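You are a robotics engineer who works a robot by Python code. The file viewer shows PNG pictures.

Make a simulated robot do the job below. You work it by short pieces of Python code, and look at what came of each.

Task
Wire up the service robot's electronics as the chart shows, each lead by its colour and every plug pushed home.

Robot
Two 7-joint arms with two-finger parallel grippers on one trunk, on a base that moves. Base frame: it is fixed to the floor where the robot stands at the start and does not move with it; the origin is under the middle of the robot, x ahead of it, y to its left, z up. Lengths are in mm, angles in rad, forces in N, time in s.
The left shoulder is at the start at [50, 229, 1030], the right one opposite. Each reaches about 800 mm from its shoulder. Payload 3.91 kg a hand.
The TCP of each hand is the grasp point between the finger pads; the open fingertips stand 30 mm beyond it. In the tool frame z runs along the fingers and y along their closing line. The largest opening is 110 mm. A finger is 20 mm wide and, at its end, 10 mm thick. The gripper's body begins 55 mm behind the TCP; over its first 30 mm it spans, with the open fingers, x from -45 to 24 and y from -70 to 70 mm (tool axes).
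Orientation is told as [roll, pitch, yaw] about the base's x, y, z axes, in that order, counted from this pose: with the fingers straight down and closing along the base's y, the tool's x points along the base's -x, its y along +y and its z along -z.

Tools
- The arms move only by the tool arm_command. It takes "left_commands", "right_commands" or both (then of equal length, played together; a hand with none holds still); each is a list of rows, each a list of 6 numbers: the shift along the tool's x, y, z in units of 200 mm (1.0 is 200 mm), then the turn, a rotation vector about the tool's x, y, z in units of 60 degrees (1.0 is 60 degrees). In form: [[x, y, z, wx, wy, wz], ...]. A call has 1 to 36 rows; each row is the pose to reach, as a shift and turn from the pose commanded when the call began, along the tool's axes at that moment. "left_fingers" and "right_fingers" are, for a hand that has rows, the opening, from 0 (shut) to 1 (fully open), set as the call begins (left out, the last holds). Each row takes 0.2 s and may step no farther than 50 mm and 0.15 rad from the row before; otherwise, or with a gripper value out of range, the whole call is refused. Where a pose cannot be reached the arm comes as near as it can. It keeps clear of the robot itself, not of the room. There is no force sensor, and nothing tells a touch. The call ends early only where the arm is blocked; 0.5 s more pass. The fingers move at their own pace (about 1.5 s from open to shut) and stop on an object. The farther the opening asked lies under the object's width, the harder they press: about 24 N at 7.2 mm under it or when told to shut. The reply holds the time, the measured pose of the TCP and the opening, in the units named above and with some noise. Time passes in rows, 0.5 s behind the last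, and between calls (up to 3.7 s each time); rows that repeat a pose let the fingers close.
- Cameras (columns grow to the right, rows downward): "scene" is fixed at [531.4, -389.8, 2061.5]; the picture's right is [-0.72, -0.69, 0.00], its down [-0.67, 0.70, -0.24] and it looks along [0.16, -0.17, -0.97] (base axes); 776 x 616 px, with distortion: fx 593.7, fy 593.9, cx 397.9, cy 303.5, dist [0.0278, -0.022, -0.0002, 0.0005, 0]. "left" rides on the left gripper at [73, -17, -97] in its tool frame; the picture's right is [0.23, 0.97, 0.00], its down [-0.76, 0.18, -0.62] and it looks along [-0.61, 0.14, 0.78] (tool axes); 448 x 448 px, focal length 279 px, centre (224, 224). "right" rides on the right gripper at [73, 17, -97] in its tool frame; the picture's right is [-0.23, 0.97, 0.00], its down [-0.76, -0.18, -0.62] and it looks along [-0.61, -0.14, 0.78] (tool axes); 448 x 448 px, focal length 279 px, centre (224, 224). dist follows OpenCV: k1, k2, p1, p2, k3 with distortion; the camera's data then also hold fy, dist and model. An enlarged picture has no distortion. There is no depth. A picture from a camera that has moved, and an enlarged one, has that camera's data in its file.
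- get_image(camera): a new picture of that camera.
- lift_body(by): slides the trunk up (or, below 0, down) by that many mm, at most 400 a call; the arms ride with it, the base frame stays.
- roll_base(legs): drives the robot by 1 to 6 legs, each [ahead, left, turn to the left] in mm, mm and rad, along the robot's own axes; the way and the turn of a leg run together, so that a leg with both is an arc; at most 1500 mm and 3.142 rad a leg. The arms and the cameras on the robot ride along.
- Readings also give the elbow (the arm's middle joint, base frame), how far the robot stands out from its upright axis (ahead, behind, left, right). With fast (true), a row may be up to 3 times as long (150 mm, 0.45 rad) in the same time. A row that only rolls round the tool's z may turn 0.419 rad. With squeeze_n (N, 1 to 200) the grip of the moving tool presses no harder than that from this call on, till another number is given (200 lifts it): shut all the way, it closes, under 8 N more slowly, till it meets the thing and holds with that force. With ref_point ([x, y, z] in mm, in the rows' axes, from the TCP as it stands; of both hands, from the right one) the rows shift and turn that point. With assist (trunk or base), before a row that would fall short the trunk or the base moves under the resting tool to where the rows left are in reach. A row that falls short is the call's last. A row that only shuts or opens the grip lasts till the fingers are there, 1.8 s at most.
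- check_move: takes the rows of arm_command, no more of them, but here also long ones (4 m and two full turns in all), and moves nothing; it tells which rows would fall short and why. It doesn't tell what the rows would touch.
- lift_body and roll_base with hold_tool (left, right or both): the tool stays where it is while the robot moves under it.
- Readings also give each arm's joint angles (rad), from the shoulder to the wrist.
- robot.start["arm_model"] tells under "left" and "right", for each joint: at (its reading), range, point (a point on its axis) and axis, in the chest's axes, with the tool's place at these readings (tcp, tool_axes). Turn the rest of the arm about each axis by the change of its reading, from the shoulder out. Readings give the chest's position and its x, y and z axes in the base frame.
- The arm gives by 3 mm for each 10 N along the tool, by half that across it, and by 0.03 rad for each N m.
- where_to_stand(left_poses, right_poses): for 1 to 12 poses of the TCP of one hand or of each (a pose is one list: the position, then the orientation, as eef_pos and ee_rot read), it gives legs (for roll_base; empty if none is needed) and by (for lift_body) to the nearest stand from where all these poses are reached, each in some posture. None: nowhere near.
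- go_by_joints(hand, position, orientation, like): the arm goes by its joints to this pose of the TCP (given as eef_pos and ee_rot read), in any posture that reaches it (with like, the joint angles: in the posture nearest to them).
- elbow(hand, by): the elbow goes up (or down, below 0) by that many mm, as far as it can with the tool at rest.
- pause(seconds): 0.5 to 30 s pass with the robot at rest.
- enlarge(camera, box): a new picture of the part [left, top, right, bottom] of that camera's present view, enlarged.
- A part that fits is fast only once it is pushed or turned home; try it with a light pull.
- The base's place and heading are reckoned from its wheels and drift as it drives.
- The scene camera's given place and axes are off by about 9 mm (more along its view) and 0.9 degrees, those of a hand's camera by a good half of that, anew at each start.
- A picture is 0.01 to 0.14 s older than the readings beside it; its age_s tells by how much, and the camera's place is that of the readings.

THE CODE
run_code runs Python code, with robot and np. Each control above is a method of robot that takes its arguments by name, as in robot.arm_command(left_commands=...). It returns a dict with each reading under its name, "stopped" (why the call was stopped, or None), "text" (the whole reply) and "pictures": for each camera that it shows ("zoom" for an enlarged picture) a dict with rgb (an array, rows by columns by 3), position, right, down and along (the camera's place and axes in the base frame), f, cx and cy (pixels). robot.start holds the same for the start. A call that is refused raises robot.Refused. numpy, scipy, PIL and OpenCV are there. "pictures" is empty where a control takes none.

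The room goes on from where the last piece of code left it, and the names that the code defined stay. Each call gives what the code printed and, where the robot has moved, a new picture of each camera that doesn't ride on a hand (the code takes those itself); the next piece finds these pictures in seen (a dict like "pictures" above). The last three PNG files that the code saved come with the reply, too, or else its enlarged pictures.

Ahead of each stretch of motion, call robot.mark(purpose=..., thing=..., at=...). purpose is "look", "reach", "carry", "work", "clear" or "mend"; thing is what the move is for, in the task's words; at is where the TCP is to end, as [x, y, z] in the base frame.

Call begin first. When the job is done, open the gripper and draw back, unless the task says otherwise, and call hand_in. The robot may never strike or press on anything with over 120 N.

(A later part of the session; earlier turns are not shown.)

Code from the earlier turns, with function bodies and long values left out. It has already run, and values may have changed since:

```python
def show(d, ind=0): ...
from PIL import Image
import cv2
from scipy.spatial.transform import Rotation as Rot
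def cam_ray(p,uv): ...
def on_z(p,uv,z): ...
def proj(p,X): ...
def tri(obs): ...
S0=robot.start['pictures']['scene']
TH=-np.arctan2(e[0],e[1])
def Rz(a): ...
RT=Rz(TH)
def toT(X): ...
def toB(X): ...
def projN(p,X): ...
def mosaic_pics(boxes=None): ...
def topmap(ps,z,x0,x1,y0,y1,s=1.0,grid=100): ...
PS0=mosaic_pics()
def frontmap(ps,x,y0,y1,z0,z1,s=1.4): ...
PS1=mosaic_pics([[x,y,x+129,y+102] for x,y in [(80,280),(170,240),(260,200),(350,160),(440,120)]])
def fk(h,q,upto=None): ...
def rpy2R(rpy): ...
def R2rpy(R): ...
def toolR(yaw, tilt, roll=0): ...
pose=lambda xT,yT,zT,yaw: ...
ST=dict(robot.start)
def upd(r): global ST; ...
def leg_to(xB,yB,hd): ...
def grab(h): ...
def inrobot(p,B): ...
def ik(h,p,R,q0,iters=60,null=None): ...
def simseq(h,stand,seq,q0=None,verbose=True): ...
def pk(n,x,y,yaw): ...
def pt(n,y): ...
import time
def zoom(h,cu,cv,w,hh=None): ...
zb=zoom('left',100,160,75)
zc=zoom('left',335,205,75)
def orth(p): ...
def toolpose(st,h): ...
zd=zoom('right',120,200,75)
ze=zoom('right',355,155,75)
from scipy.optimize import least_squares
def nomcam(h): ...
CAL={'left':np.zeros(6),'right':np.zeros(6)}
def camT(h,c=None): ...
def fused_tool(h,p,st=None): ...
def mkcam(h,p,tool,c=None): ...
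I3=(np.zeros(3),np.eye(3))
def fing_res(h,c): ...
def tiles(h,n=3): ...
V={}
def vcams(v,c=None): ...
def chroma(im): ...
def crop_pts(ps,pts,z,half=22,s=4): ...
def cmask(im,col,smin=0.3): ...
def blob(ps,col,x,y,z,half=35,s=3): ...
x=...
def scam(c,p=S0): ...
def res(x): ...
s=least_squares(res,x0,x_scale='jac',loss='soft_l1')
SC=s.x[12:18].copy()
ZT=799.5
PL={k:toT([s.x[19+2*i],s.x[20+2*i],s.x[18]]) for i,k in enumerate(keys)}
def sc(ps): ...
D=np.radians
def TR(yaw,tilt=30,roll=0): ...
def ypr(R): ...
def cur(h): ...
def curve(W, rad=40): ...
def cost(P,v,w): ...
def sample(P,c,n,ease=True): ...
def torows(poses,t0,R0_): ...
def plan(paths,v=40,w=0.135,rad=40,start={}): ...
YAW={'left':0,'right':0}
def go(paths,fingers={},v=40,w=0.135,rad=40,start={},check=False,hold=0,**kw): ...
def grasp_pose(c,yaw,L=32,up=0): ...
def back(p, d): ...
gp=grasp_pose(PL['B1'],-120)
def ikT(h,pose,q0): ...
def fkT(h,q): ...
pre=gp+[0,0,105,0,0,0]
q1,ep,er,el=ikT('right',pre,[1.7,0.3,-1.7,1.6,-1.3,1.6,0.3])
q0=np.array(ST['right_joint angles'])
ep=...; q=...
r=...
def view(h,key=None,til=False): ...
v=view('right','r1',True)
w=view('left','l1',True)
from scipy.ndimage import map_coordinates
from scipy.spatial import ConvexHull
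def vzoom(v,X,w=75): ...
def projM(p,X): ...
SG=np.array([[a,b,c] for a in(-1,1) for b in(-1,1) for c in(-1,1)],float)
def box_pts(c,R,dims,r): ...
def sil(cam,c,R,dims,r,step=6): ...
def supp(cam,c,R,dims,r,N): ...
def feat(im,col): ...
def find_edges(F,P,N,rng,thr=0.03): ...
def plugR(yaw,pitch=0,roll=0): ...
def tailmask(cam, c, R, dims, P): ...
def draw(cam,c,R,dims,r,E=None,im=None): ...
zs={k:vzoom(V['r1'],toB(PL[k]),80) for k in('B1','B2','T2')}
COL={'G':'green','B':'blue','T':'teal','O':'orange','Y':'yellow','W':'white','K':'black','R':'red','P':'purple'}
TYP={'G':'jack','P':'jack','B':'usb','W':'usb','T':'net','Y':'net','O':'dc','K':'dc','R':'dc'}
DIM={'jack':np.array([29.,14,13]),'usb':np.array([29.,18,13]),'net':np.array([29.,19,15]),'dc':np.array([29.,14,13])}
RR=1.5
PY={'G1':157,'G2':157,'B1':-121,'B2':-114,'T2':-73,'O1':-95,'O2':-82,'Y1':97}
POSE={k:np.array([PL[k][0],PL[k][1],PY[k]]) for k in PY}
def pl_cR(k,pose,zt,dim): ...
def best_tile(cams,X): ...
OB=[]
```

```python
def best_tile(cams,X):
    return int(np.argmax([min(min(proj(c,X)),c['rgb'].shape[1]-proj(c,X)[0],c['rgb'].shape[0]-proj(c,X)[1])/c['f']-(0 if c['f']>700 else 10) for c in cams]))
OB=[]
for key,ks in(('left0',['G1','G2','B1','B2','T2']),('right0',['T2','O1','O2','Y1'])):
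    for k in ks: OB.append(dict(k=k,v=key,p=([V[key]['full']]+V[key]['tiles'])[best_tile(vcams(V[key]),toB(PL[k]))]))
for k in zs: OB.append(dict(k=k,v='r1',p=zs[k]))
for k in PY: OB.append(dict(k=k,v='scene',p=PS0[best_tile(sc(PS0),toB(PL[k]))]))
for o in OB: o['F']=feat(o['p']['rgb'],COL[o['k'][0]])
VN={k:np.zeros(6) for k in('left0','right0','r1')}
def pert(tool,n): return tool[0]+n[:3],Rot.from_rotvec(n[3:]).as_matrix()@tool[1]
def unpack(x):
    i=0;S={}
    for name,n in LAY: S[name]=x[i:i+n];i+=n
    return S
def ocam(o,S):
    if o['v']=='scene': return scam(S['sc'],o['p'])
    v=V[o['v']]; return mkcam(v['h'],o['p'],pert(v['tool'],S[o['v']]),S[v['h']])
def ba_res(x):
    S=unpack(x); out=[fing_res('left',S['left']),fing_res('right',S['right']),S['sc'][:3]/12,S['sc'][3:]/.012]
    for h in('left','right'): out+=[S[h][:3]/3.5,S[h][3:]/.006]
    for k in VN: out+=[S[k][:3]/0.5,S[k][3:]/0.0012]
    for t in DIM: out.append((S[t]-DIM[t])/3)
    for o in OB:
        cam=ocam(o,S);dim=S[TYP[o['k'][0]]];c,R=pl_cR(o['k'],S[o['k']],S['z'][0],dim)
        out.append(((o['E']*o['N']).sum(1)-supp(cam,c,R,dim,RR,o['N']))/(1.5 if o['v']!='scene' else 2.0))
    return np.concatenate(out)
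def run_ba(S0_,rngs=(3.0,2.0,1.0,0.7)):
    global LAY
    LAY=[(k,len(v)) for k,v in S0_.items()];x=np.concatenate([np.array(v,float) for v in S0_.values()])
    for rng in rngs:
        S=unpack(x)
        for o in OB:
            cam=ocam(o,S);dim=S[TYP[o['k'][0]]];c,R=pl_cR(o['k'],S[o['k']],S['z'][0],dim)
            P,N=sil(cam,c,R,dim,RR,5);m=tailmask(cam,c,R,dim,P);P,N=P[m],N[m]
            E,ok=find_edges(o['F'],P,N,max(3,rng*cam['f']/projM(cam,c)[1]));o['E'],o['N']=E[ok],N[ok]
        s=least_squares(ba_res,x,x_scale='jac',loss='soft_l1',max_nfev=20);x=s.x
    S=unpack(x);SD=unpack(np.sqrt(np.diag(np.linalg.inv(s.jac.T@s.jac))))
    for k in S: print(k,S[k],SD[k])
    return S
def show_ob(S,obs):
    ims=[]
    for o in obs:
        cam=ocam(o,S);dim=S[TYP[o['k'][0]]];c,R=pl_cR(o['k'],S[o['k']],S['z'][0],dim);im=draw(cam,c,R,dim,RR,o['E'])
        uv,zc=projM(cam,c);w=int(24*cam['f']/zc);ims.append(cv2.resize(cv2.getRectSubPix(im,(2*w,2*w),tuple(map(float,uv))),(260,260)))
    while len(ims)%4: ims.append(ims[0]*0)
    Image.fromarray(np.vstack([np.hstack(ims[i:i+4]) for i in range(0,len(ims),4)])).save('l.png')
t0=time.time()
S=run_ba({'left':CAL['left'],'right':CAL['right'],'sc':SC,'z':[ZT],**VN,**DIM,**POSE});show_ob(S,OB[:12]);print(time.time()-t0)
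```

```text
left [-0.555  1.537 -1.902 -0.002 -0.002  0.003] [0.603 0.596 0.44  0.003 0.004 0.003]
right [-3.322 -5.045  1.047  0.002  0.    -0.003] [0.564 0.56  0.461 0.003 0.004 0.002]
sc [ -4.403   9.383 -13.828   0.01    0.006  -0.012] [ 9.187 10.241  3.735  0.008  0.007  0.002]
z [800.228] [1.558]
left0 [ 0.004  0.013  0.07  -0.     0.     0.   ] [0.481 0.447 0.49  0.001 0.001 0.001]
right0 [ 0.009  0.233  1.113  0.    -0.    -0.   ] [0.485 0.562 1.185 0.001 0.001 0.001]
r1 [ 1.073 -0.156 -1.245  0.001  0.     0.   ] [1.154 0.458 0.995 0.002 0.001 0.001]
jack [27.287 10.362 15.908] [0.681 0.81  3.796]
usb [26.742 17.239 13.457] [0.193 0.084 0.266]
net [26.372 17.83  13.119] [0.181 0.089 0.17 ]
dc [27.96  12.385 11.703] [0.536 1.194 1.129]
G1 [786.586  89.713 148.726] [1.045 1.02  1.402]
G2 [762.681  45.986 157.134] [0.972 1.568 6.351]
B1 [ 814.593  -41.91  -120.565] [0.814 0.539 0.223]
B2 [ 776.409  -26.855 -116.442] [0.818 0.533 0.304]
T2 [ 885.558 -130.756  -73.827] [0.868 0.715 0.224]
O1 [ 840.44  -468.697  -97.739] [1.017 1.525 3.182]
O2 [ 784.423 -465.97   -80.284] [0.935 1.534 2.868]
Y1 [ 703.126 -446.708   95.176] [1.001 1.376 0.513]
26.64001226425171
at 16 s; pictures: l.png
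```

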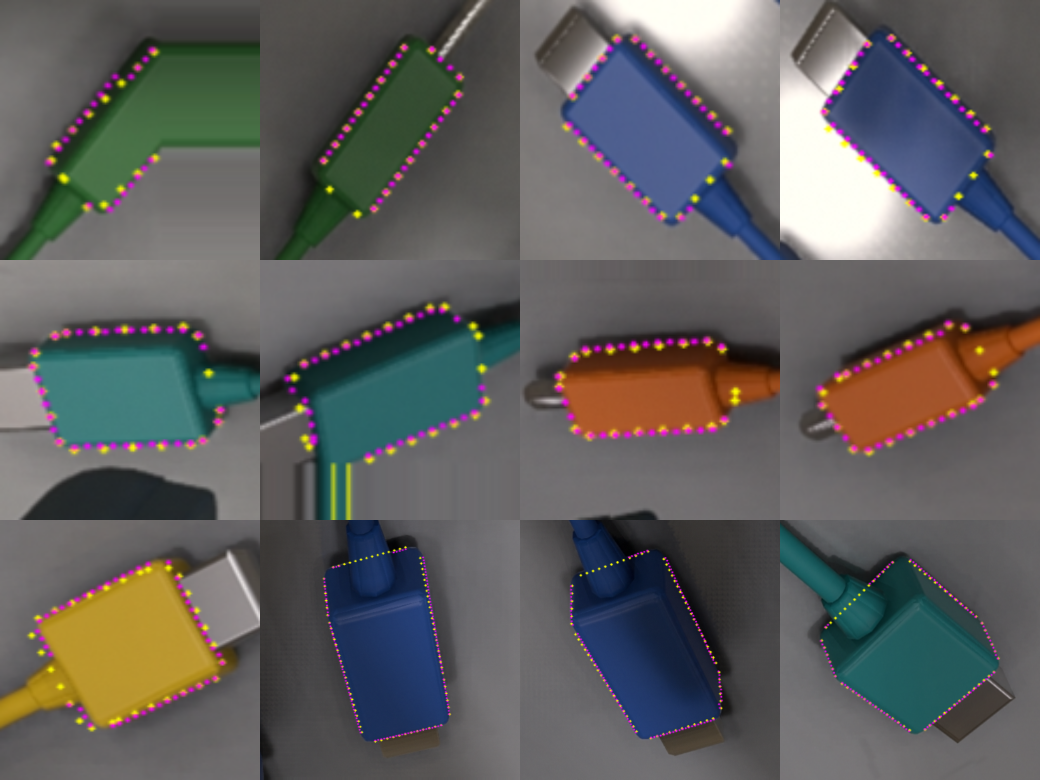

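```python
def adopt(S):
    global SC,ZT
    CAL['left']=S['left'].copy();CAL['right']=S['right'].copy();SC=S['sc'].copy();ZT=float(S['z'][0])
adopt(S)
def grasp_pose(c,yaw,L=27,up=0,zt=None):
    zt=ZT if zt is None else zt
    u=np.array([np.cos(D(yaw)),np.sin(D(yaw)),0]); p=np.array([c[0],c[1],zt+32+up])+u*(L/2-27.3); return np.r_[p,yaw,30,0]
gp=grasp_pose(S['B1'],S['B1'][2])
go({'right':[gp+[0,0,28,0,0,0]]},fingers={'right':30},v=20)
v=view('right','r2')
v['z']={k:vzoom(v,toB([S[k][0],S[k][1],ZT+6]),105) for k in('B1','B2')}
t,R=v['tool']; v['zf']=vzoom(v,t+R@[0,0,28],112)
w=view('left','l2');t,R=w['tool']; w['zf']=vzoom(w,t+R@[0,0,28],112)
Image.fromarray(np.vstack([np.hstack([v['full']['rgb'],v['z']['B1']['rgb']]),np.hstack([v['zf']['rgb'],w['zf']['rgb']])])).save('l.png')
print(ST['right_gripper_width'],ST['left_gripper_width'])
```

```text
right rows 6 at [ 821.129  -30.474  857.6   -120.538   30.08    -0.099] grip 31.1 q [1.939, 0.113, -2.019, 1.635, -1.035, 1.67, 0.304]
31.1 28.1
at 17 s; pictures: scene, l.png
```

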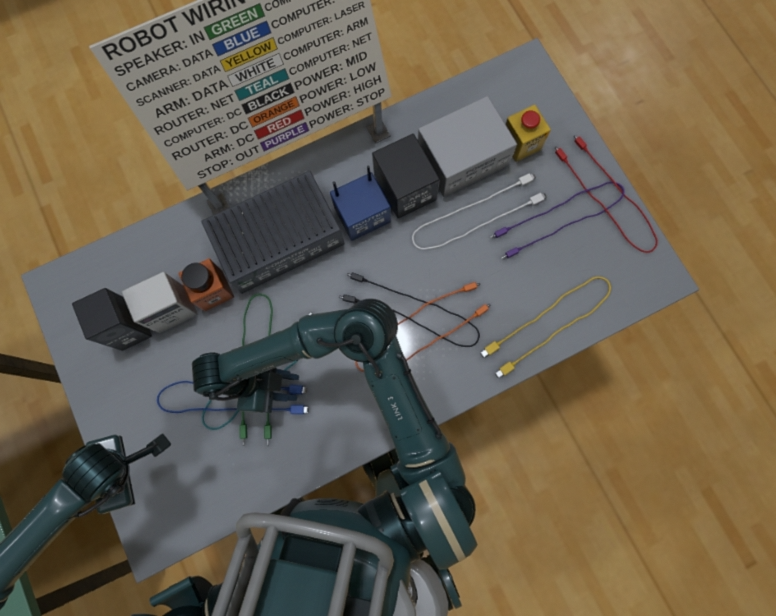

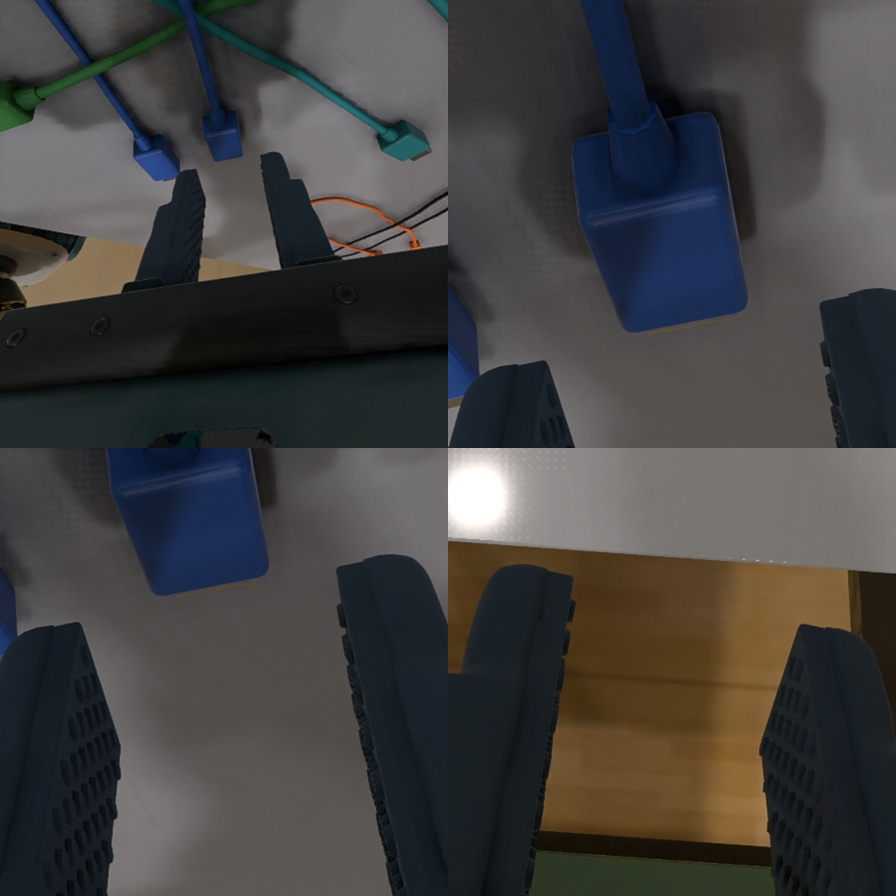

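```python
F2={'left':[(zb,(307.5,565-448),1,-1,110),(zb,(312,772-448),-1,-1,110),(zc,(623-448,555-448),1,1,110),(zc,(534-448,724-448),-1,1,110),
  (V['l2']['zf'],(574-448,574-448),1,-1,28),(V['l2']['zf'],(801-448,623-448),1,1,28),(V['l2']['zf'],(760-448,752-448),-1,1,28)],
 'right':[(zd,(246,130),1,-1,110),(zd,(336,305),-1,-1,110),(ze,(608-448,113),1,1,110),(ze,(599-448,329),-1,1,110),
  (V['r2']['zf'],(80,621-448),1,-1,30.4),(V['r2']['zf'],(120,750-448),-1,-1,30.4),(V['r2']['zf'],(335.5,566-448),1,1,30.4)]}
def fres(h,c,fp): return np.concatenate([(proj(mkcam(h,p,I3,c),[sx*fp[0],sy*(op/2+fp[1]),fp[2]])-np.array(uv))/2 for p,uv,sx,sy,op in F2[h]])
VN['r2']=np.zeros(6)
for k in('B1','B2'):
    p=V['r2']['z'][k];OB.append(dict(k=k,v='r2',p=p,F=feat(p['rgb'],'blue')))
OB=[o for o in OB if not((o['v']=='left0' and o['k']=='G1') or (o['v']=='right0' and o['k']=='T2') or (o['v']=='r2' and o['k']=='B2'))]
def ba_res(x):
    S=unpack(x); out=[fres('left',S['left'],S['fp']),fres('right',S['right'],S['fp']),(S['fp']-[9.7,0.6,30])/[0.5,0.5,0.7],S['sc'][:3]/12,S['sc'][3:]/.012]
    for h in('left','right'): out+=[S[h][:3]/3.5,S[h][3:]/.006]
    for k in VN: out+=[S[k][:3]/0.5,S[k][3:]/0.0012]
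    for t in DIM: out.append((S[t]-DIM[t])/3)
    for o in OB:
        cam=ocam(o,S);dim=S[TYP[o['k'][0]]];c,R=pl_cR(o['k'],S[o['k']],S['z'][0],dim)
        out.append(((o['E']*o['N']).sum(1)-supp(cam,c,R,dim,RR,o['N']))/(2.0 if o['v']!='scene' else 2.5))
    return np.concatenate(out)
S['r2']=np.zeros(6);S['fp']=np.array([9.7,0.6,30]);S['G1'][2]=157;S['jack']=np.array([27.,12,13])
S=run_ba(S,(2.5,1.2,0.7));show_ob(S,[o for o in OB if o['v'] in('r1','r2')])
print(fres('left',S['left'],S['fp'])*2,fres('right',S['right'],S['fp'])*2)
```

```text
left [ 0.252  1.235 -3.336 -0.003 -0.002  0.003] [0.586 0.535 0.79  0.003 0.004 0.002]
right [-2.69  -4.83  -0.08   0.002 -0.    -0.001] [0.586 0.553 0.784 0.003 0.004 0.002]
sc [ -4.532   8.938 -12.836   0.01    0.007  -0.011] [ 9.935 10.778  3.702  0.008  0.008  0.003]
z [800.147] [1.546]
left0 [ 0.129 -0.139  0.09  -0.    -0.     0.   ] [0.498 0.465 0.495 0.001 0.001 0.001]
right0 [ 0.255 -0.049  0.357 -0.    -0.    -0.   ] [0.576 0.492 0.649 0.001 0.001 0.001]
r1 [ 0.514 -0.277 -1.838 -0.     0.001 -0.   ] [0.758 0.446 1.013 0.001 0.001 0.001]
jack [27.689 11.031 12.523] [1.268 0.99  3.003]
usb [27.549 17.528 12.272] [0.204 0.089 0.252]
net [26.774 18.002 12.913] [0.232 0.103 0.219]
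dc [27.992 12.466 11.86 ] [0.734 0.738 1.53 ]
G1 [786.423  90.115 158.072] [ 1.402  3.012 13.861]
G2 [762.379  46.34  156.822] [0.926 0.755 1.607]
B1 [ 814.42   -42.152 -121.181] [0.639 0.533 0.22 ]
B2 [ 776.101  -26.902 -118.614] [0.677 0.517 0.294]
T2 [ 885.566 -131.286  -74.617] [0.734 0.725 0.24 ]
O1 [ 840.311 -469.223  -96.485] [0.987 1.429 2.191]
O2 [ 784.138 -466.385  -80.664] [0.92  1.446 1.845]
Y1 [ 702.765 -447.085   94.62 ] [1.011 1.267 0.567]
r2 [ 2.507  0.461  1.782 -0.     0.    -0.   ] [0.851 0.496 1.243 0.001 0.001 0.001]
fp [ 9.708  0.806 30.112] [0.077 0.153 0.68 ]
[ 0.364 -1.61  -0.474 -0.157  0.26   1.065 -0.552  0.714  0.661  1.736 -0.092  0.121  0.649 -7.122] [-1.667  0.595  0.2    0.429 -0.046 -1.78   0.624  0.188  1.01  -0.004  2.007 -2.703 -0.719  0.946]
at 17 s; pictures: l.png
```

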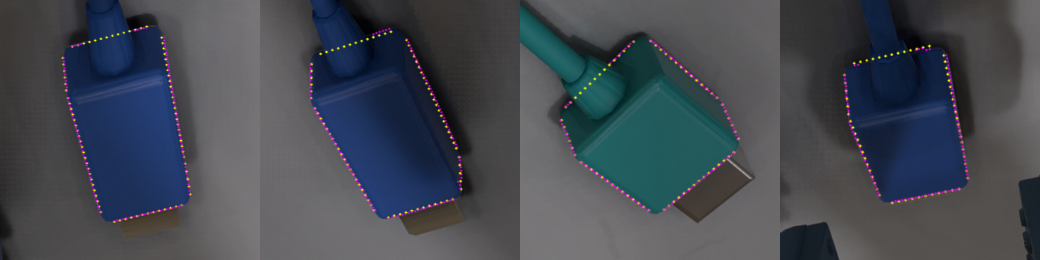

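```python
ims=[]
for o in [o for o in OB if o['k']=='B1' and o['v'] in('r1','r2')]:
    cam=ocam(o,S);dim=S['usb'];c,R=pl_cR(o['k'],S[o['k']],S['z'][0],dim)
    im=np.clip(cam['rgb'].astype(float)*1.8,0,255).astype(np.uint8); im=cv2.resize(im,None,fx=2,fy=2,interpolation=cv2.INTER_CUBIC)
    for e in o['E']: cv2.circle(im,(int(e[0]*2),int(e[1]*2)),1,(255,0,255),-1)
    for e in sil(cam,c,R,dim,RR,9)[0]: cv2.circle(im,(int(e[0]*2),int(e[1]*2)),1,(255,255,0),-1)
    ims.append(im[100:820,160:720])
Image.fromarray(np.hstack(ims)).save('l.png')
for k in('r1','r2'): print(V[k]['st']['right_eef_pos'],V[k]['tool'][0],toB(fkT('right',V[k]['st']['right_joint angles'])[0]),V[k]['st']['chest position'],V[k]['full']['age_s'])
```

```text
[766.5, -301.0, 937.7] [ 766.808 -300.69   937.751] [ 766.197 -300.535  934.537] [434.5, -125.4, 1030.5] 0.029
[764.5, -301.2, 857.6] [ 764.835 -301.149  857.62 ] [ 764.805 -300.815  858.014] [434.4, -125.7, 1029.2] 0.031
at 17 s; pictures: l.png
```

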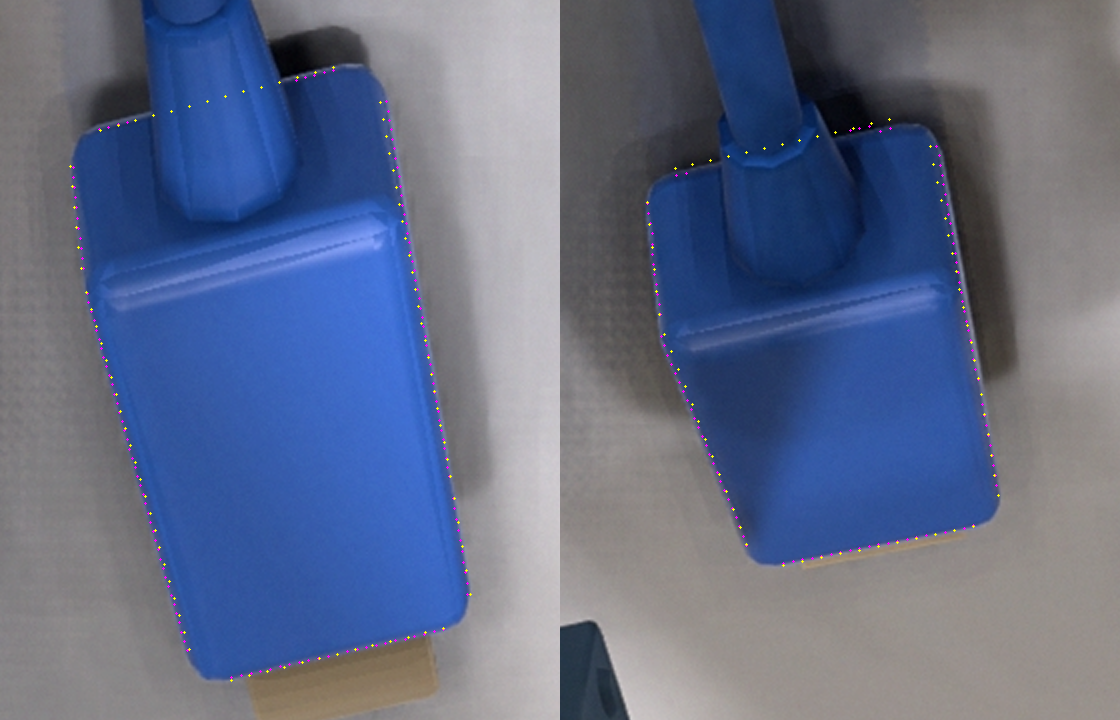

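```python
def rob(e,k=1.5): return np.sign(e)*np.sqrt(2*(np.sqrt(1+(e/k)**2)-1))*k
def ba_res(x):
    S=unpack(x); out=[fres('left',S['left'],S['fp']),fres('right',S['right'],S['fp']),(S['fp']-[9.7,0.6,30])/[0.5,0.5,0.5],S['sc'][:3]/12,S['sc'][3:]/.012]
    for h in('left','right'): out+=[S[h][:3]/3.5,S[h][3:]/.006]
    for k in VN: out+=[S[k][:3]/0.4,S[k][3:]/0.001]
    for t in DIM: out.append((S[t]-[27.5,{'jack':12,'dc':12,'usb':18,'net':18}[t],12.5])/1.5)
    for o in OB:
        cam=ocam(o,S);dim=S[TYP[o['k'][0]]];c,R=pl_cR(o['k'],S[o['k']],S['z'][0],dim)
        out.append(rob((o['E']*o['N']).sum(1)-supp(cam,c,R,dim,RR,o['N']))/(0.6*np.sqrt(len(o['E']))))
    return np.concatenate(out)
F2['left']=F2['left'][:-1]
S=run_ba(S,(1.5,0.8))
```

```text
left [ 0.413  1.249 -3.672 -0.003 -0.002  0.004] [0.538 0.529 0.649 0.003 0.003 0.002]
right [-2.476 -4.745 -0.438  0.002 -0.    -0.002] [0.616 0.617 0.657 0.003 0.004 0.002]
sc [ -4.718   8.997 -12.024   0.01    0.007  -0.011] [10.311 11.404  3.562  0.009  0.008  0.003]
z [800.064] [0.972]
left0 [-0.002  0.038  0.02  -0.    -0.     0.   ] [0.388 0.376 0.391 0.001 0.001 0.001]
right0 [ 0.052 -0.021  0.072 -0.    -0.    -0.   ] [0.4   0.394 0.404 0.001 0.001 0.001]
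r1 [ 0.17   0.066 -1.417  0.    -0.    -0.   ] [0.403 0.346 0.734 0.001 0.001 0.001]
jack [27.509 11.115 12.236] [0.976 1.784 1.533]
usb [27.342 17.453 12.605] [0.361 0.144 0.482]
net [27.074 18.076 12.659] [0.487 0.211 0.52 ]
dc [27.755 12.291 12.203] [0.762 1.278 1.23 ]
G1 [786.044  90.627 158.006] [1.047 0.898 4.542]
G2 [762.023  46.614 156.134] [0.817 0.64  4.333]
B1 [ 814.032  -41.843 -121.188] [0.489 0.527 0.496]
B2 [ 775.578  -26.678 -118.819] [0.593 0.51  0.703]
T2 [ 885.373 -131.541  -74.681] [0.522 0.76  0.568]
O1 [ 839.983 -469.317  -99.498] [0.961 1.333 3.4  ]
O2 [ 783.736 -466.478  -81.124] [0.921 1.357 3.158]
Y1 [ 702.42  -447.285   94.789] [0.984 1.167 1.079]
r2 [ 0.247 -0.391  0.316 -0.    -0.     0.   ] [0.449 0.445 0.541 0.001 0.001 0.001]
fp [ 9.715  0.928 30.099] [0.074 0.155 0.502]
at 17 s; pictures: none, as the robot has not moved
```

```python
adopt(S)
def tp(tool): return np.r_[toT(tool[0]),ypr(tool[1])]
est=tp(pert(V['r2']['tool'],S['r2'])); gp=grasp_pose(S['B1'],S['B1'][2],27.4);print(est,gp)
go({'right':[gp]},start={'right':est},v=12)
va=view('right','g1a'); t,R=va['tool']; va['z']=vzoom(va,t+R@[2,0,26],100)
def grip(h,op,**kw):
    r=upd(robot.arm_command(**{h+'_commands':[[0.]*6],h+'_fingers':float(op/110)},**kw)); print(h,'grip',ST[h+'_gripper_width'],'at',cur(h),'t',ST['time_s']); return r
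grip('right',0)
vb=view('right','g1b'); t,R=vb['tool']; vb['z']=vzoom(vb,t+R@[2,0,26],100)
print(tp(va['tool']),tp(vb['tool']))
def bright(im,g=None):
    g=g or min(3,200/np.percentile(im,97)); return np.clip(im.astype(float)*g,0,255).astype(np.uint8)
Image.fromarray(np.hstack([bright(va['z']['rgb']),bright(vb['z']['rgb'])])).save('l.png')
```

```text
[ 821.791  -30.602  857.936 -120.514   30.073   -0.085] [ 821.075  -30.208  832.064 -121.188   30.       0.   ]
right rows 4 at [ 820.308  -30.55   832.9   -120.911   30.08    -0.05 ] grip 31.1 q [1.892, 0.101, -2.046, 1.632, -1.068, 1.63, 0.321]
right grip 16.9 at [ 820.402  -30.517  832.7   -120.911   30.08    -0.05 ] t 19.3
[ 819.743  -30.57   833.227 -120.951   30.075   -0.101] [ 819.794  -30.553  833.071 -120.949   30.068   -0.099]
at 19 s; pictures: scene, l.png
```

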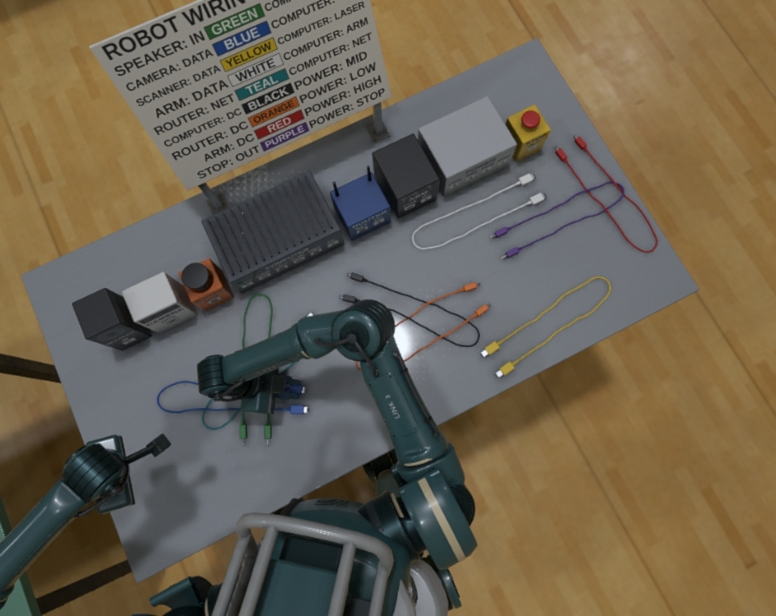

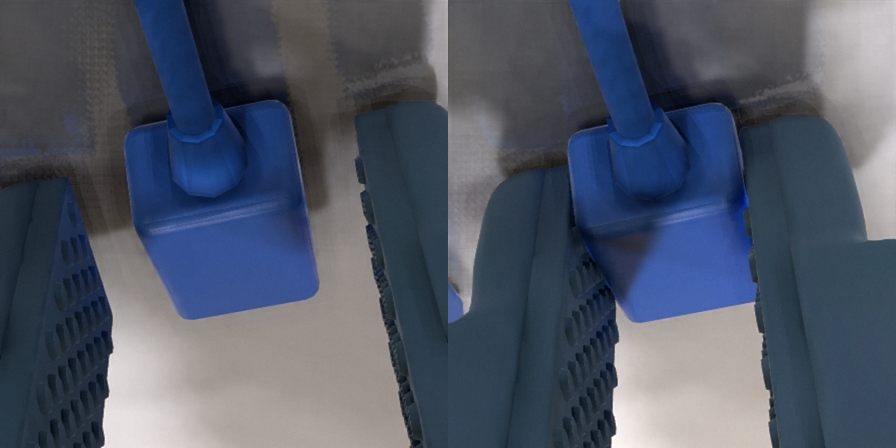

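```python
c30,s30=np.cos(D(30)),np.sin(D(30))
RH=np.array([[-c30,0,s30],[0,1,0],[-s30,0,-c30]]).T   # hand frame (a,b,c) in tool axes
DIM={'jack':np.array([27.4,11.8,12.4]),'usb':np.array([27.4,17.6,12.5]),'net':np.array([27.3,18.0,12.6]),'dc':np.array([27.5,12.0,12.4])}
def hand_cR(x): return RH@x[:3],RH@Rot.from_euler('ZYX',[D(x[4]),-D(x[3]),D(x[5])]).as_matrix()
def fingermask(cam,P,op):
    # True where a pixel is clear of both fingers (cam in tool frame)
    ok=np.ones(len(P),bool)
    for sy in(-1,1):
        X=np.array([[x,sy*y,z] for x in(-10.3,10.3) for y in(op/2-0.4,op/2+11) for z in(-20,30.3)])
        uv,_=projM(cam,X); hull=cv2.convexHull(uv.astype(np.float32))
        if sy*cam['position'][1]>0: ok&=np.array([cv2.pointPolygonTest(hull,(float(p[0]),float(p[1])),True)<-2 for p in P])
    return ok
def inhand(v,p,k,x0,sig,op,rngs=(2.0,1.0,0.5),thr=0.02):
    cam=mkcam(v['h'],p,I3);dim=DIM[TYP[k[0]]];F=feat(p['rgb'],COL[k[0]]);x=np.array(x0,float)
    for rng in rngs:
        c,R=hand_cR(x);P,N=sil(cam,c,R,dim,RR,4);m=tailmask(cam,c,R,dim,P)&fingermask(cam,P,op);P,N=P[m],N[m]
        E,ok=find_edges(F,P,N,max(3,rng*cam['f']/projM(cam,c)[1]),thr);E,N=E[ok],N[ok]
        f=lambda x:np.r_[rob((E*N).sum(1)-supp(cam,*hand_cR(x),dim,RR,N))/(0.35*np.sqrt(len(E))),(x-x0)/sig]
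        s=least_squares(f,x);x=s.x
    im=draw(cam,*hand_cR(x),dim,RR,E,bright(p['rgb']))
    return x,im
c0=ZT+6.25-833.1
xa,ia=inhand(va,va['z'],'B',[13,0,c0,0,0,0],np.array([3,3,0.7,0.5,3,0.3]),31);print(xa)
xb,ib=inhand(vb,vb['z'],'B',[xa[0],0,xa[2],0,0,0],np.array([0.7,0.5,0.4,2,1,1]),17);print(xb)
Image.fromarray(np.hstack([ia,ib])).save('l.png')
im=topmap(sc([S0]+PS0+PS1),ZT,1020,1100,-820,280,1.3,grid=20)
Image.fromarray(im).save('x1.png')
```

```text
[ 15.009   0.171 -26.945  -0.496  -0.062   0.026]
[ 15.683  -0.186 -26.561  -3.019   0.088   0.301]
at 19 s; pictures: l.png, x1.png
```

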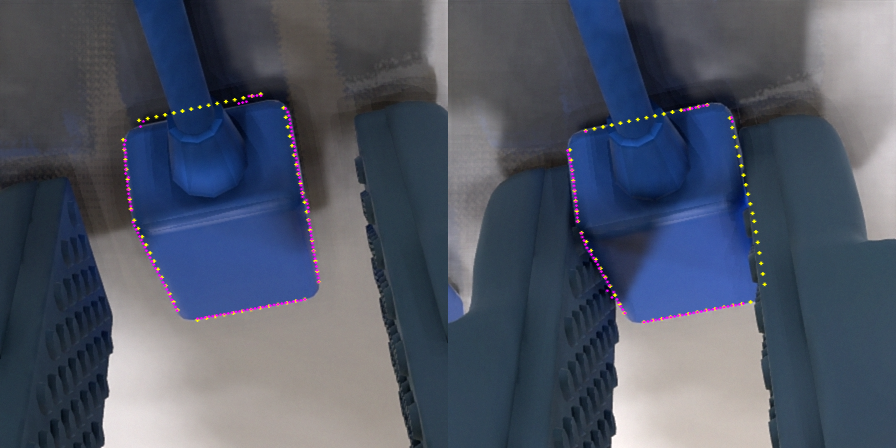

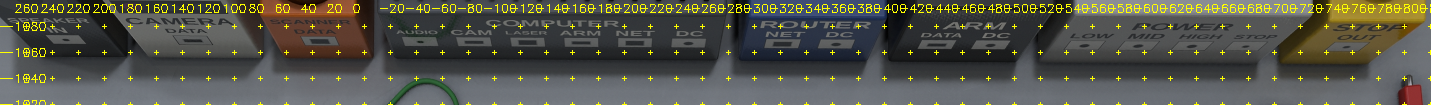

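```python
V['g1a']=va;VN['g1a']=np.zeros(6);OB.append(dict(k='B1',v='g1a',p=va['z'],F=feat(va['z']['rgb'],'blue')))
S['g1a']=np.zeros(6)
import io,contextlib
for RR in(1.5,2.0,2.4):
    with contextlib.redirect_stdout(io.StringIO()): S_=run_ba(S,(1.0,0.6))
    x=np.concatenate(list(S_.values()));print(RR,(ba_res(x)**2).sum(),S_['usb'],S_['net'],S_['z'],S_['right'],S_['r1'][:3],S_['r2'][:3],S_['g1a'][:3])
A=frontmap(sc(PS0+PS1),1055,-260,280,790,900,2.6);B=frontmap(sc(PS0+PS1),1054,-800,-260,790,900,2.6)
Cc=frontmap(vcams(V['left0']),1055,-260,280,790,900,2.6)
Image.fromarray(np.vstack([A,Cc,B])).save('front.png')
```

```text
1.5 72.198179522144 [27.318 17.472 12.57 ] [26.985 18.038 12.747] [800.707] [-2.3   -4.087 -0.507  0.006 -0.001 -0.   ] [-0.067  0.095 -0.629] [-0.027 -0.17   1.009] [ 0.196  0.009 -0.191]
2.0 76.58847688798656 [27.606 17.484 12.987] [27.32  18.373 13.032] [800.697] [-2.251 -4.165 -0.519  0.005 -0.002 -0.   ] [-0.084  0.15  -0.686] [-0.047 -0.17   1.132] [ 0.149 -0.028 -0.062]
2.4 77.6518245009853 [27.839 17.528 13.426] [27.456 18.646 13.342] [800.233] [-2.306 -3.907 -0.461  0.007 -0.001  0.   ] [-0.034  0.125 -0.748] [-0.057 -0.17   1.078] [ 0.131 -0.008 -0.104]
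at 19 s; pictures: front.png
```

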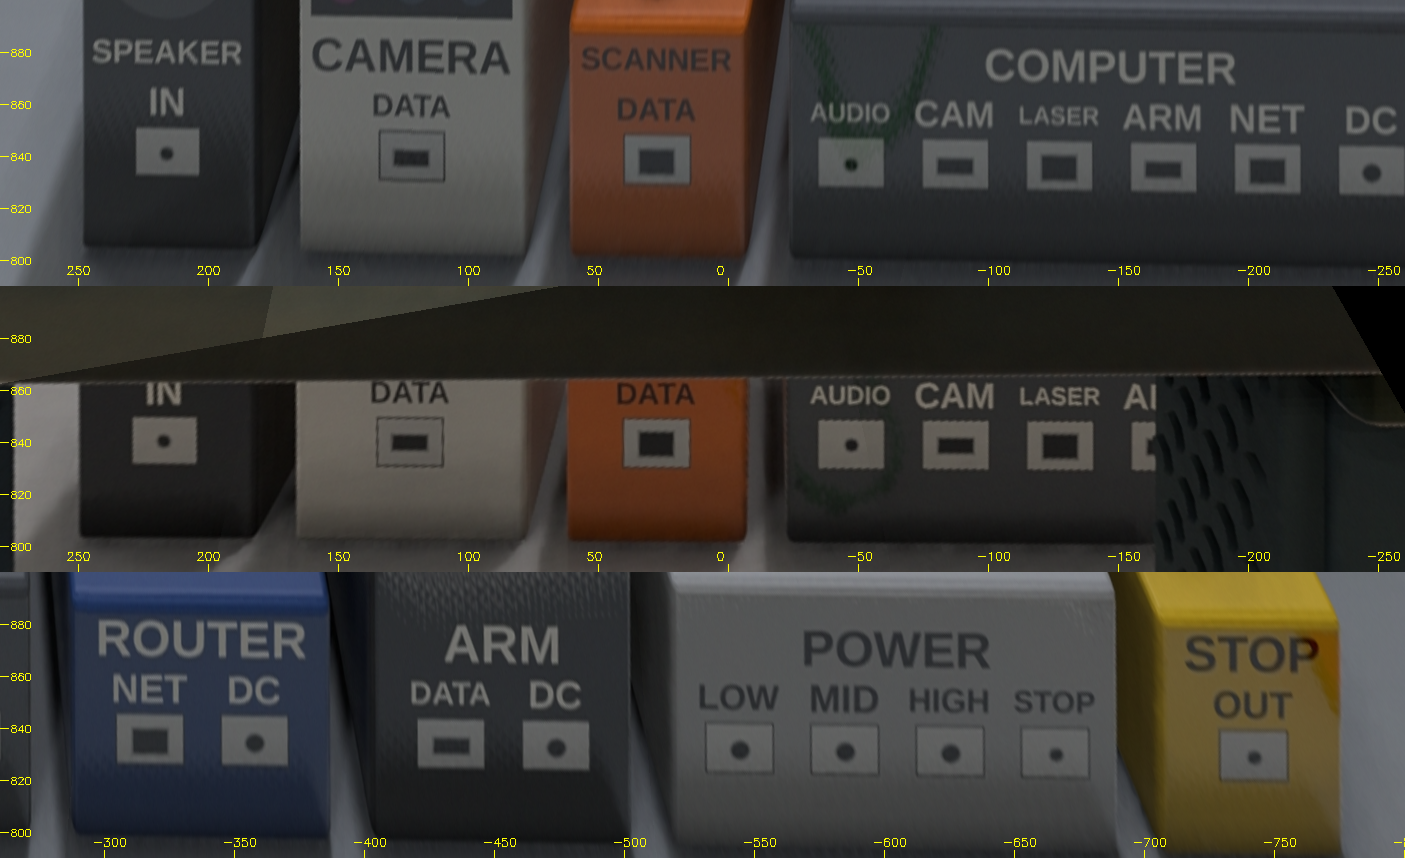

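```python
RR=1.7
DIM={'jack':np.array([27.6,11.8,12.4]),'usb':np.array([27.6,17.7,12.4]),'net':np.array([27.6,18.1,12.5]),'dc':np.array([27.6,12.1,12.4])}
PORT={'SPK':216.5,'CAMERA':122,'SCAN':27.5,'AUDIO':-47.5,'CAM':-87.5,'LASER':-127.5,'ARM':-167.5,'NET':-207.5,'DC':-247.5,'RNET':-317.5,'RDC':-357.5,'ADATA':-433.5,'ADC':-473.5,'LOW':-544.5,'MID':-585,'HIGH':-625.5,'STOP':-666,'OUT':-742.5}
c=cur('right'); pre=np.array([995,-87.5,863,0,30,0.])
W=[c+[0,0,45,8,0,0],[950,-85,885,-15,30,0],pre]
print(go({'right':W},check=True))
robot.mark(purpose='carry',thing='blue plug to COMPUTER: CAM',at=list(map(float,toB([1027,-87.5,863]))))
go({'right':W},v=32)
v=view('right','p1',True); t,R=v['tool']; v['z']=vzoom(v,t+R@[2,0,26],100)
Image.fromarray(np.hstack([bright(v['full']['rgb']),bright(v['z']['rgb'])])).save('l.png')
```

```text
every row is in reach
right rows 18 at [993.606 -88.959 863.7    -0.16   29.966  -0.199] grip 16.9 q [1.951, 0.52, -2.059, 1.791, -1.847, 1.068, -1.759]
at 24 s; pictures: scene, l.png
```

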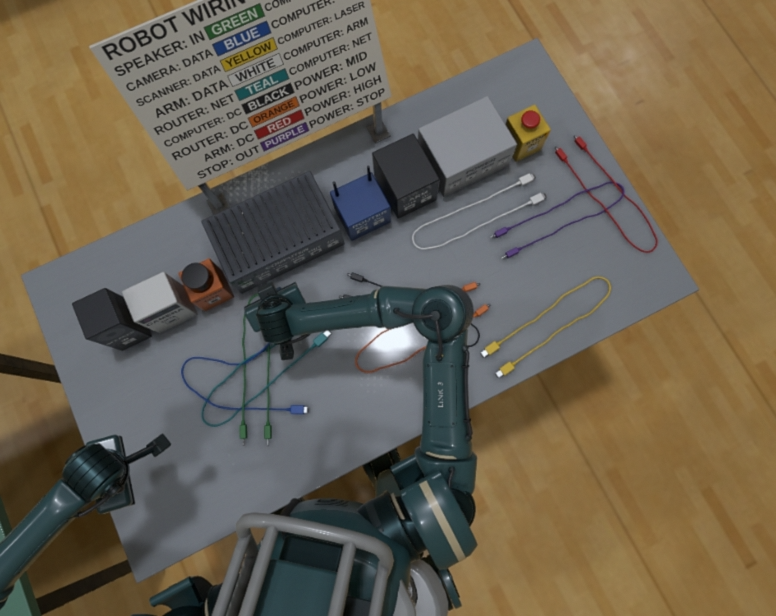

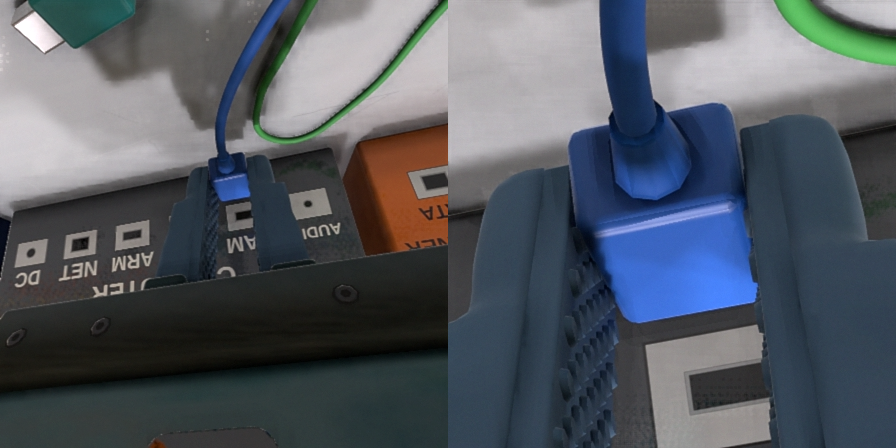

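```python
adopt(S_ if False else S)
XF=1056;ZP=836
def port_zooms(v,names,w=75):
    out={}
    cam=mkcam(v['h'],v['full'],v['tool'])
    for n in names:
        uv=proj(cam,toB([XF,PORT[n],ZP]))
        if 15<uv[0]<433 and 15<uv[1]<433: out[n]=zoom(v['h'],uv[0],uv[1],w)
    return out
v=V['p1'];v['pz']=port_zooms(v,['SCAN','AUDIO','CAM','ARM','NET','DC'])
def patch(cam,x,y,z,hw=20,hh=15,s=8):
    ys=y+hw-(np.arange(int(2*hw*s))+.5)/s;zs=z+hh-(np.arange(int(2*hh*s))+.5)/s;Y,Z=np.meshgrid(ys,zs)
    u,w=projN(cam,np.stack([np.full_like(Y,x),Y,Z],-1)@RT.T)
    return cv2.remap(np.ascontiguousarray(cam['rgb']),u-0.5,w-0.5,cv2.INTER_LINEAR)
ims=[bright(patch(mkcam('right',p,v['tool']),XF,PORT[n],ZP)) for n,p in v['pz'].items()]
Image.fromarray(np.vstack([np.hstack(ims[:3]),np.hstack(ims[3:])])).save('l.png')
```

```text
at 24 s; pictures: l.png
```

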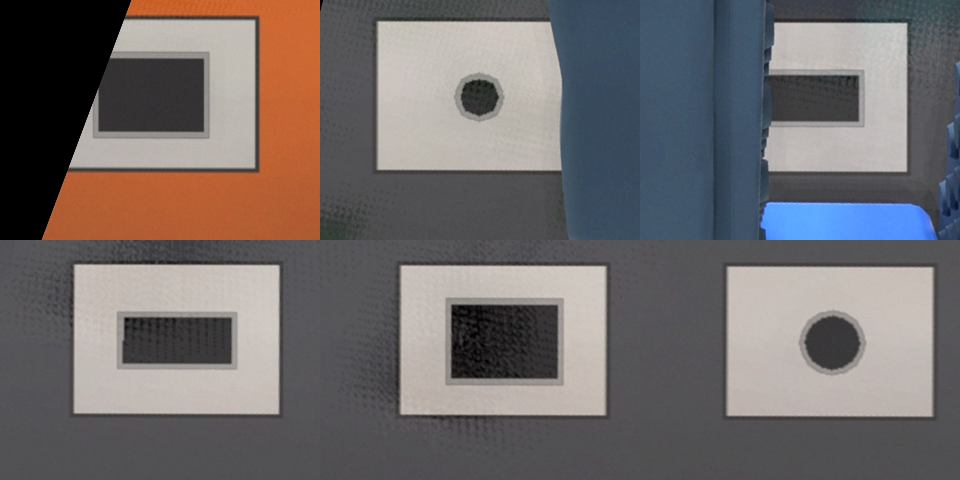

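```python
BOX={'SPK':0,'CAMERA':1,'SCAN':2,'AUDIO':3,'CAM':3,'LASER':3,'ARM':3,'NET':3,'DC':3,'RNET':4,'RDC':4,'ADATA':5,'ADC':5,'LOW':6,'MID':6,'HIGH':6,'STOP':6,'OUT':7}
PTYP={'SPK':'jack','CAMERA':'usb','SCAN':'net','AUDIO':'jack','CAM':'usb','LASER':'net','ARM':'usb','NET':'net','DC':'dc','RNET':'net','RDC':'dc','ADATA':'usb','ADC':'dc','LOW':'dc','MID':'dc','HIGH':'dc','STOP':'jack','OUT':'jack'}
HOLE={'usb':(13.3,5.8),'net':(13.2,9.2),'dc':(6.8,6.8),'jack':(4.7,4.7)};PLATE=np.array([25.4,18.6])
PORT.update({'MID':-584.5,'HIGH':-624.5,'STOP':-664.5})
WALL=np.array([1056.,0,836,0.005])  # x at y=0, y shift, z, dx/dy
def wall_pt(Wl,y,dy=0,dz=0):
    y=np.asarray(y+Wl[1]+dy,float); return np.stack([Wl[0]+Wl[3]*y,y,Wl[2]+dz+0*y],-1)@RT.T
def plate_samples(n):
    P=[];N=[];kind=[]
    def rect(w,h,sgn,kd,st):
        for sy in(-1,1):
            for z in np.arange(-h/2+1,h/2-0.9,st): P.append([sy*w/2,z]);N.append([sy*sgn,0]);kind.append(kd)
            for y in np.arange(-w/2+1,w/2-0.9,st): P.append([y,sy*h/2]);N.append([0,sy*sgn]);kind.append(kd)
    rect(*PLATE,1,0,1.2); w,h=HOLE[PTYP[n]]
    if PTYP[n] in('usb','net'): rect(w,h,-1,1,1.0)
    else:
        for a in np.linspace(0,2*np.pi,20,endpoint=False): P.append([w/2*np.cos(a),w/2*np.sin(a)]);N.append([-np.cos(a),-np.sin(a)]);kind.append(1)
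    return np.array(P),np.array(N,float),np.array(kind)
def occl(v,uv,cam,held):
    # pixels hidden by fingers, housing or the held plug
    ct=mkcam(v['h'],cam,I3); op=v['st'][v['h']+'_gripper_width']; ok=np.ones(len(uv),bool)
    parts=[[[x,sy*y,z] for x in(-10.5,10.5) for y in(op/2-0.5,op/2+10.5) for z in(-40,30.5)] for sy in(-1,1)]
    parts+=[[[x,sy*y,z] for x in(-10.5,10.5) for y in(op/2-0.5,op/2+16) for z in(-45,5)] for sy in(-1,1)]
    parts+=[[[x,y,z] for x in(-40,25) for y in(-90,90) for z in(-53,-58)]]
    if held is not None:
        c,R=hand_cR(held[0]); parts.append(box_pts(c,R,held[1]+1.5,0))
    for X in parts:
        X=np.array(X,float); X=X[projM(ct,X)[1]>5]; hull=cv2.convexHull(projM(ct,X)[0].astype(np.float32))
        ok&=np.array([cv2.pointPolygonTest(hull,(float(p[0]),float(p[1])),False)<0 for p in uv])
    return ok
def lum(im): return cv2.GaussianBlur(np.sqrt(im.astype(np.float32).mean(2)/255),(0,0),0.7)
def plate_edges(v,n,p,Wl,held,search=5.0):
    cam=mkcam(v['h'],p,v['tool']);F=lum(p['rgb']);P,N,kind=plate_samples(n);h,w=F.shape
    def px(Q): return projM(cam,wall_pt(Wl,PORT[n]+Q[...,0],0,Q[...,1]))[0]
    def smp(U): return map_coordinates(F,[U[...,1]-.5,U[...,0]-.5],order=1,mode='nearest')
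    g=np.arange(-search,search+.01,0.25);O=np.stack(np.meshgrid(g,g),-1).reshape(-1,1,2)
    sco=np.clip(smp(px(P+O-0.3*N))-smp(px(P+O+0.3*N)),-0.03,0.08); o=O[sco.sum(1).argmax(),0]
    U=px(P+o);Tn=px(P+o+0.1*np.stack([-N[:,1],N[:,0]],1))-U;Np=np.stack([Tn[:,1],-Tn[:,0]],1);Np/=np.linalg.norm(Np,axis=1)[:,None]
    Np*=np.sign(((px(P+o+0.1*N)-U)*Np).sum(1))[:,None]
    E,ok=find_edges(F,U,Np,max(2.5,0.5*cam['f']/projM(cam,wall_pt(Wl,PORT[n]))[1]),0.015); ok&=occl(v,U,p,held)
    return dict(n=n,p=p,P=P[ok],N2=N[ok],kind=kind[ok],E=E[ok],Np=Np[ok],o=o,frac=ok.mean())
def plate_res(e,cam,Wl,dy,gr,dx=0):
    Q=e['P']+e['N2']*gr[e['kind']][:,None]; W2=np.array(Wl)+[dx,0,0,0]
    return ((projM(cam,wall_pt(W2,PORT[e['n']]+Q[:,0],dy,Q[:,1]))[0]-e['E'])*e['Np']).sum(1)
v=V['p1'];xc,ic=inhand(v,v['z'],'B',[15,0,-26.7,0,0,0],np.array([1.5,0.4,0.5,1.5,0.7,0.7]),17);print(xc)
PE=[]
for n,p in v['pz'].items(): PE.append(dict(v='p1',**plate_edges(v,n,p,WALL,(xc,DIM['usb']))))
for n in('SPK','CAMERA','SCAN','AUDIO','CAM','LASER'):
    vv=V['left0'];p=([vv['full']]+vv['tiles'])[best_tile(vcams(vv),wall_pt(WALL,PORT[n]))];PE.append(dict(v='left0',**plate_edges(vv,n,p,WALL,None)))
for e in PE: print(e['v'],e['n'],e['o'],round(e['frac'],2))
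def show_pe(PE,name='l.png',extra=[]):
    ims=[]
    for e in PE:
        im=bright(e['p']['rgb']).copy()
        for p in e['E']: cv2.circle(im,(int(p[0]*16-8),int(p[1]*16-8)),16,(255,0,255),-1,cv2.LINE_AA,4)
        ims.append(cv2.resize(im,(224,224),interpolation=cv2.INTER_AREA))
    while len(ims)%4: ims.append(ims[0]*0)
    Image.fromarray(np.vstack([np.hstack(ims[i:i+4]) for i in range(0,len(ims),4)])).save(name)
show_pe(PE[:8]);Image.fromarray(ic).save('x1.png')
```

```text
[ 15.663  -0.149 -26.415  -1.821   0.237  -0.13 ]
Traceback (most recent call last):
  File "code33", line 50, in <module>
    vv=V['left0'];p=([vv['full']]+vv['tiles'])[best_tile(vcams(vv),wall_pt(WALL,PORT[n]))];PE.append(dict(v='left0',**plate_edges(vv,n,p,WALL,None)))
                                                                                                                      ~~~~~~~~~~~^^^^^^^^^^^^^^^^^^
  File "code33", line 41, in plate_edges
    E,ok=find_edges(F,U,Np,max(2.5,0.5*cam['f']/projM(cam,wall_pt(Wl,PORT[n]))[1]),0.015); ok&=occl(v,U,p,held)
                                                                                               ~~~~^^^^^^^^^^^^
  File "code33", line 22, in occl
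    ct=mkcam(v['h'],cam,I3); op=v['st'][v['h']+'_gripper_width']; ok=np.ones(len(uv),bool)
                                ~^^^^^^
KeyError: 'st'
at 24 s; pictures: none, as the robot has not moved
```

```python
V['left0']['st']={'left_gripper_width':110};V['right0']['st']={'right_gripper_width':110}
for n in('SPK','CAMERA','SCAN','AUDIO','CAM','LASER'):
    vv=V['left0'];p=([vv['full']]+vv['tiles'])[best_tile(vcams(vv),wall_pt(WALL,PORT[n]))];PE.append(dict(v='left0',**plate_edges(vv,n,p,WALL,None)))
for e in PE: print(e['v'],e['n'],e['o'],round(e['frac'],2))
def show_pe(PE,name='l.png'):
    ims=[]
    for e in PE:
        im=bright(e['p']['rgb']).copy()
        for p in e['E']: cv2.circle(im,(int(p[0]*16-8),int(p[1]*16-8)),24,(255,0,255),-1,cv2.LINE_AA,4)
        ims.append(cv2.resize(im,(224,224),interpolation=cv2.INTER_AREA))
    while len(ims)%4: ims.append(ims[0]*0)
    Image.fromarray(np.vstack([np.hstack(ims[i:i+4]) for i in range(0,len(ims),4)])).save(name)
show_pe(PE[:8]);Image.fromarray(ic).save('x1.png')
ba_plug=ba_res
def ba_res(x):
    S=unpack(x); out=[ba_plug(x),S['by']/2,S['gr']/0.3,[S['by'][3]/0.01,(S['pitch'][0]-40)/0.2]]
    for e in PE:
        if len(e['E'])<8: continue
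        vv=V[e['v']];cam=mkcam(vv['h'],e['p'],pert(vv['tool'],S[e['v']]),S[vv['h']])
        dy=S['by'][BOX[e['n']]]+((PORT[e['n']]+147.5)*(S['pitch'][0]/40-1) if BOX[e['n']]==3 else 0)
        out.append(rob(plate_res(e,cam,S['wall'],dy,S['gr']),1.0)/(0.3*np.sqrt(len(e['E']))))
    return np.concatenate(out)
VN['p1']=np.zeros(6);S.update(p1=np.zeros(6),wall=WALL.copy(),by=np.zeros(8),gr=np.zeros(2),pitch=np.array([40.]))
S=run_ba(S,(1.0,0.6))
for e in PE:
    vv=V[e['v']];cam=mkcam(vv['h'],e['p'],pert(vv['tool'],S[e['v']]),S[vv['h']]);dy=S['by'][BOX[e['n']]]+((PORT[e['n']]+147.5)*(S['pitch'][0]/40-1) if BOX[e['n']]==3 else 0)
    print(e['v'],e['n'],np.median(abs(plate_res(e,cam,S['wall'],dy,S['gr']))).round(2),end='; ')
```

```text
p1 SCAN [1.   3.25] 0.75
p1 AUDIO [0.25 3.  ] 0.75
p1 CAM [-0.75  3.  ] 0.62
p1 ARM [-1.75  2.75] 1.0
p1 NET [-2.25  2.75] 1.0
p1 DC [-2.75  2.75] 1.0
left0 SPK [2.25 3.  ] 0.3
left0 CAMERA [2.  2.5] 0.28
left0 SCAN [0.5  2.75] 0.41
left0 AUDIO [0.75 2.75] 0.3
left0 CAM [0.25 2.75] 0.46
left0 LASER [0.25 2.75] 0.48
left [ 0.144  1.89  -3.489  0.001  0.001  0.006] [0.377 0.364 0.798 0.002 0.002 0.001]
right [-2.709 -3.948  0.149  0.007  0.001  0.001] [0.521 0.328 0.725 0.002 0.003 0.002]
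sc [ -4.417   5.254 -10.77    0.013   0.008  -0.01 ] [10.408 10.497  3.095  0.008  0.008  0.002]
z [799.911] [0.773]
left0 [-0.12   0.053  0.069 -0.     0.    -0.   ] [0.398 0.355 0.388 0.001 0.001 0.001]
right0 [-0.041 -0.006  0.063 -0.     0.    -0.   ] [0.395 0.391 0.401 0.001 0.001 0.001]
r1 [-0.134  0.001 -0.515  0.     0.    -0.   ] [0.353 0.287 0.497 0.001 0.001 0.001]
jack [27.454 11.224 12.131] [1.072 0.731 1.53 ]
usb [27.422 17.483 12.841] [0.347 0.121 0.443]
net [27.116 18.217 12.858] [0.467 0.208 0.498]
dc [27.831 12.163 12.244] [0.772 1.365 1.247]
G1 [785.148  90.279 158.06 ] [ 1.235  2.996 14.391]
G2 [761.288  46.099 155.824] [0.694 0.518 1.8  ]
B1 [ 813.24   -42.452 -121.36 ] [0.313 0.352 0.385]
B2 [ 774.711  -27.173 -118.881] [0.39  0.377 0.687]
T2 [ 884.394 -132.363  -74.811] [0.352 0.516 0.6  ]
O1 [ 839.455 -470.197  -99.786] [0.884 1.004 3.806]
O2 [ 783.236 -467.359  -82.037] [0.828 1.029 3.484]
Y1 [ 701.856 -448.058   94.661] [0.833 0.872 1.057]
r2 [-0.021 -0.214  1.079 -0.     0.     0.   ] [0.353 0.314 0.565 0.001 0.001 0.001]
fp [ 9.703  0.901 30.52 ] [0.072 0.146 0.745]
g1a [ 0.206 -0.034 -0.145 -0.    -0.     0.   ] [0.39  0.296 0.396 0.001 0.001 0.001]
p1 [-0.379  0.197  0.162  0.     0.     0.   ] [0.547 0.399 0.416 0.001 0.001 0.001]
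wall [1053.571   -0.4    839.749    0.007] [0.752 0.503 0.852 0.002]
by [-0.062 -0.069 -0.363  0.     0.     0.     0.     0.   ] [0.915 0.828 0.506 0.01  2.    2.    2.    2.   ]
gr [-0.125  0.091] [0.037 0.036]
pitch [39.974] [0.119]
p1 SCAN 0.89; p1 AUDIO 0.35; p1 CAM 0.49; p1 ARM 0.38; p1 NET 0.41; p1 DC 0.24; left0 SPK 0.32; left0 CAMERA 0.82; left0 SCAN 0.23; left0 AUDIO 0.08; left0 CAM 0.05; left0 LASER 0.12;
at 24 s; pictures: l.png, x1.png
```

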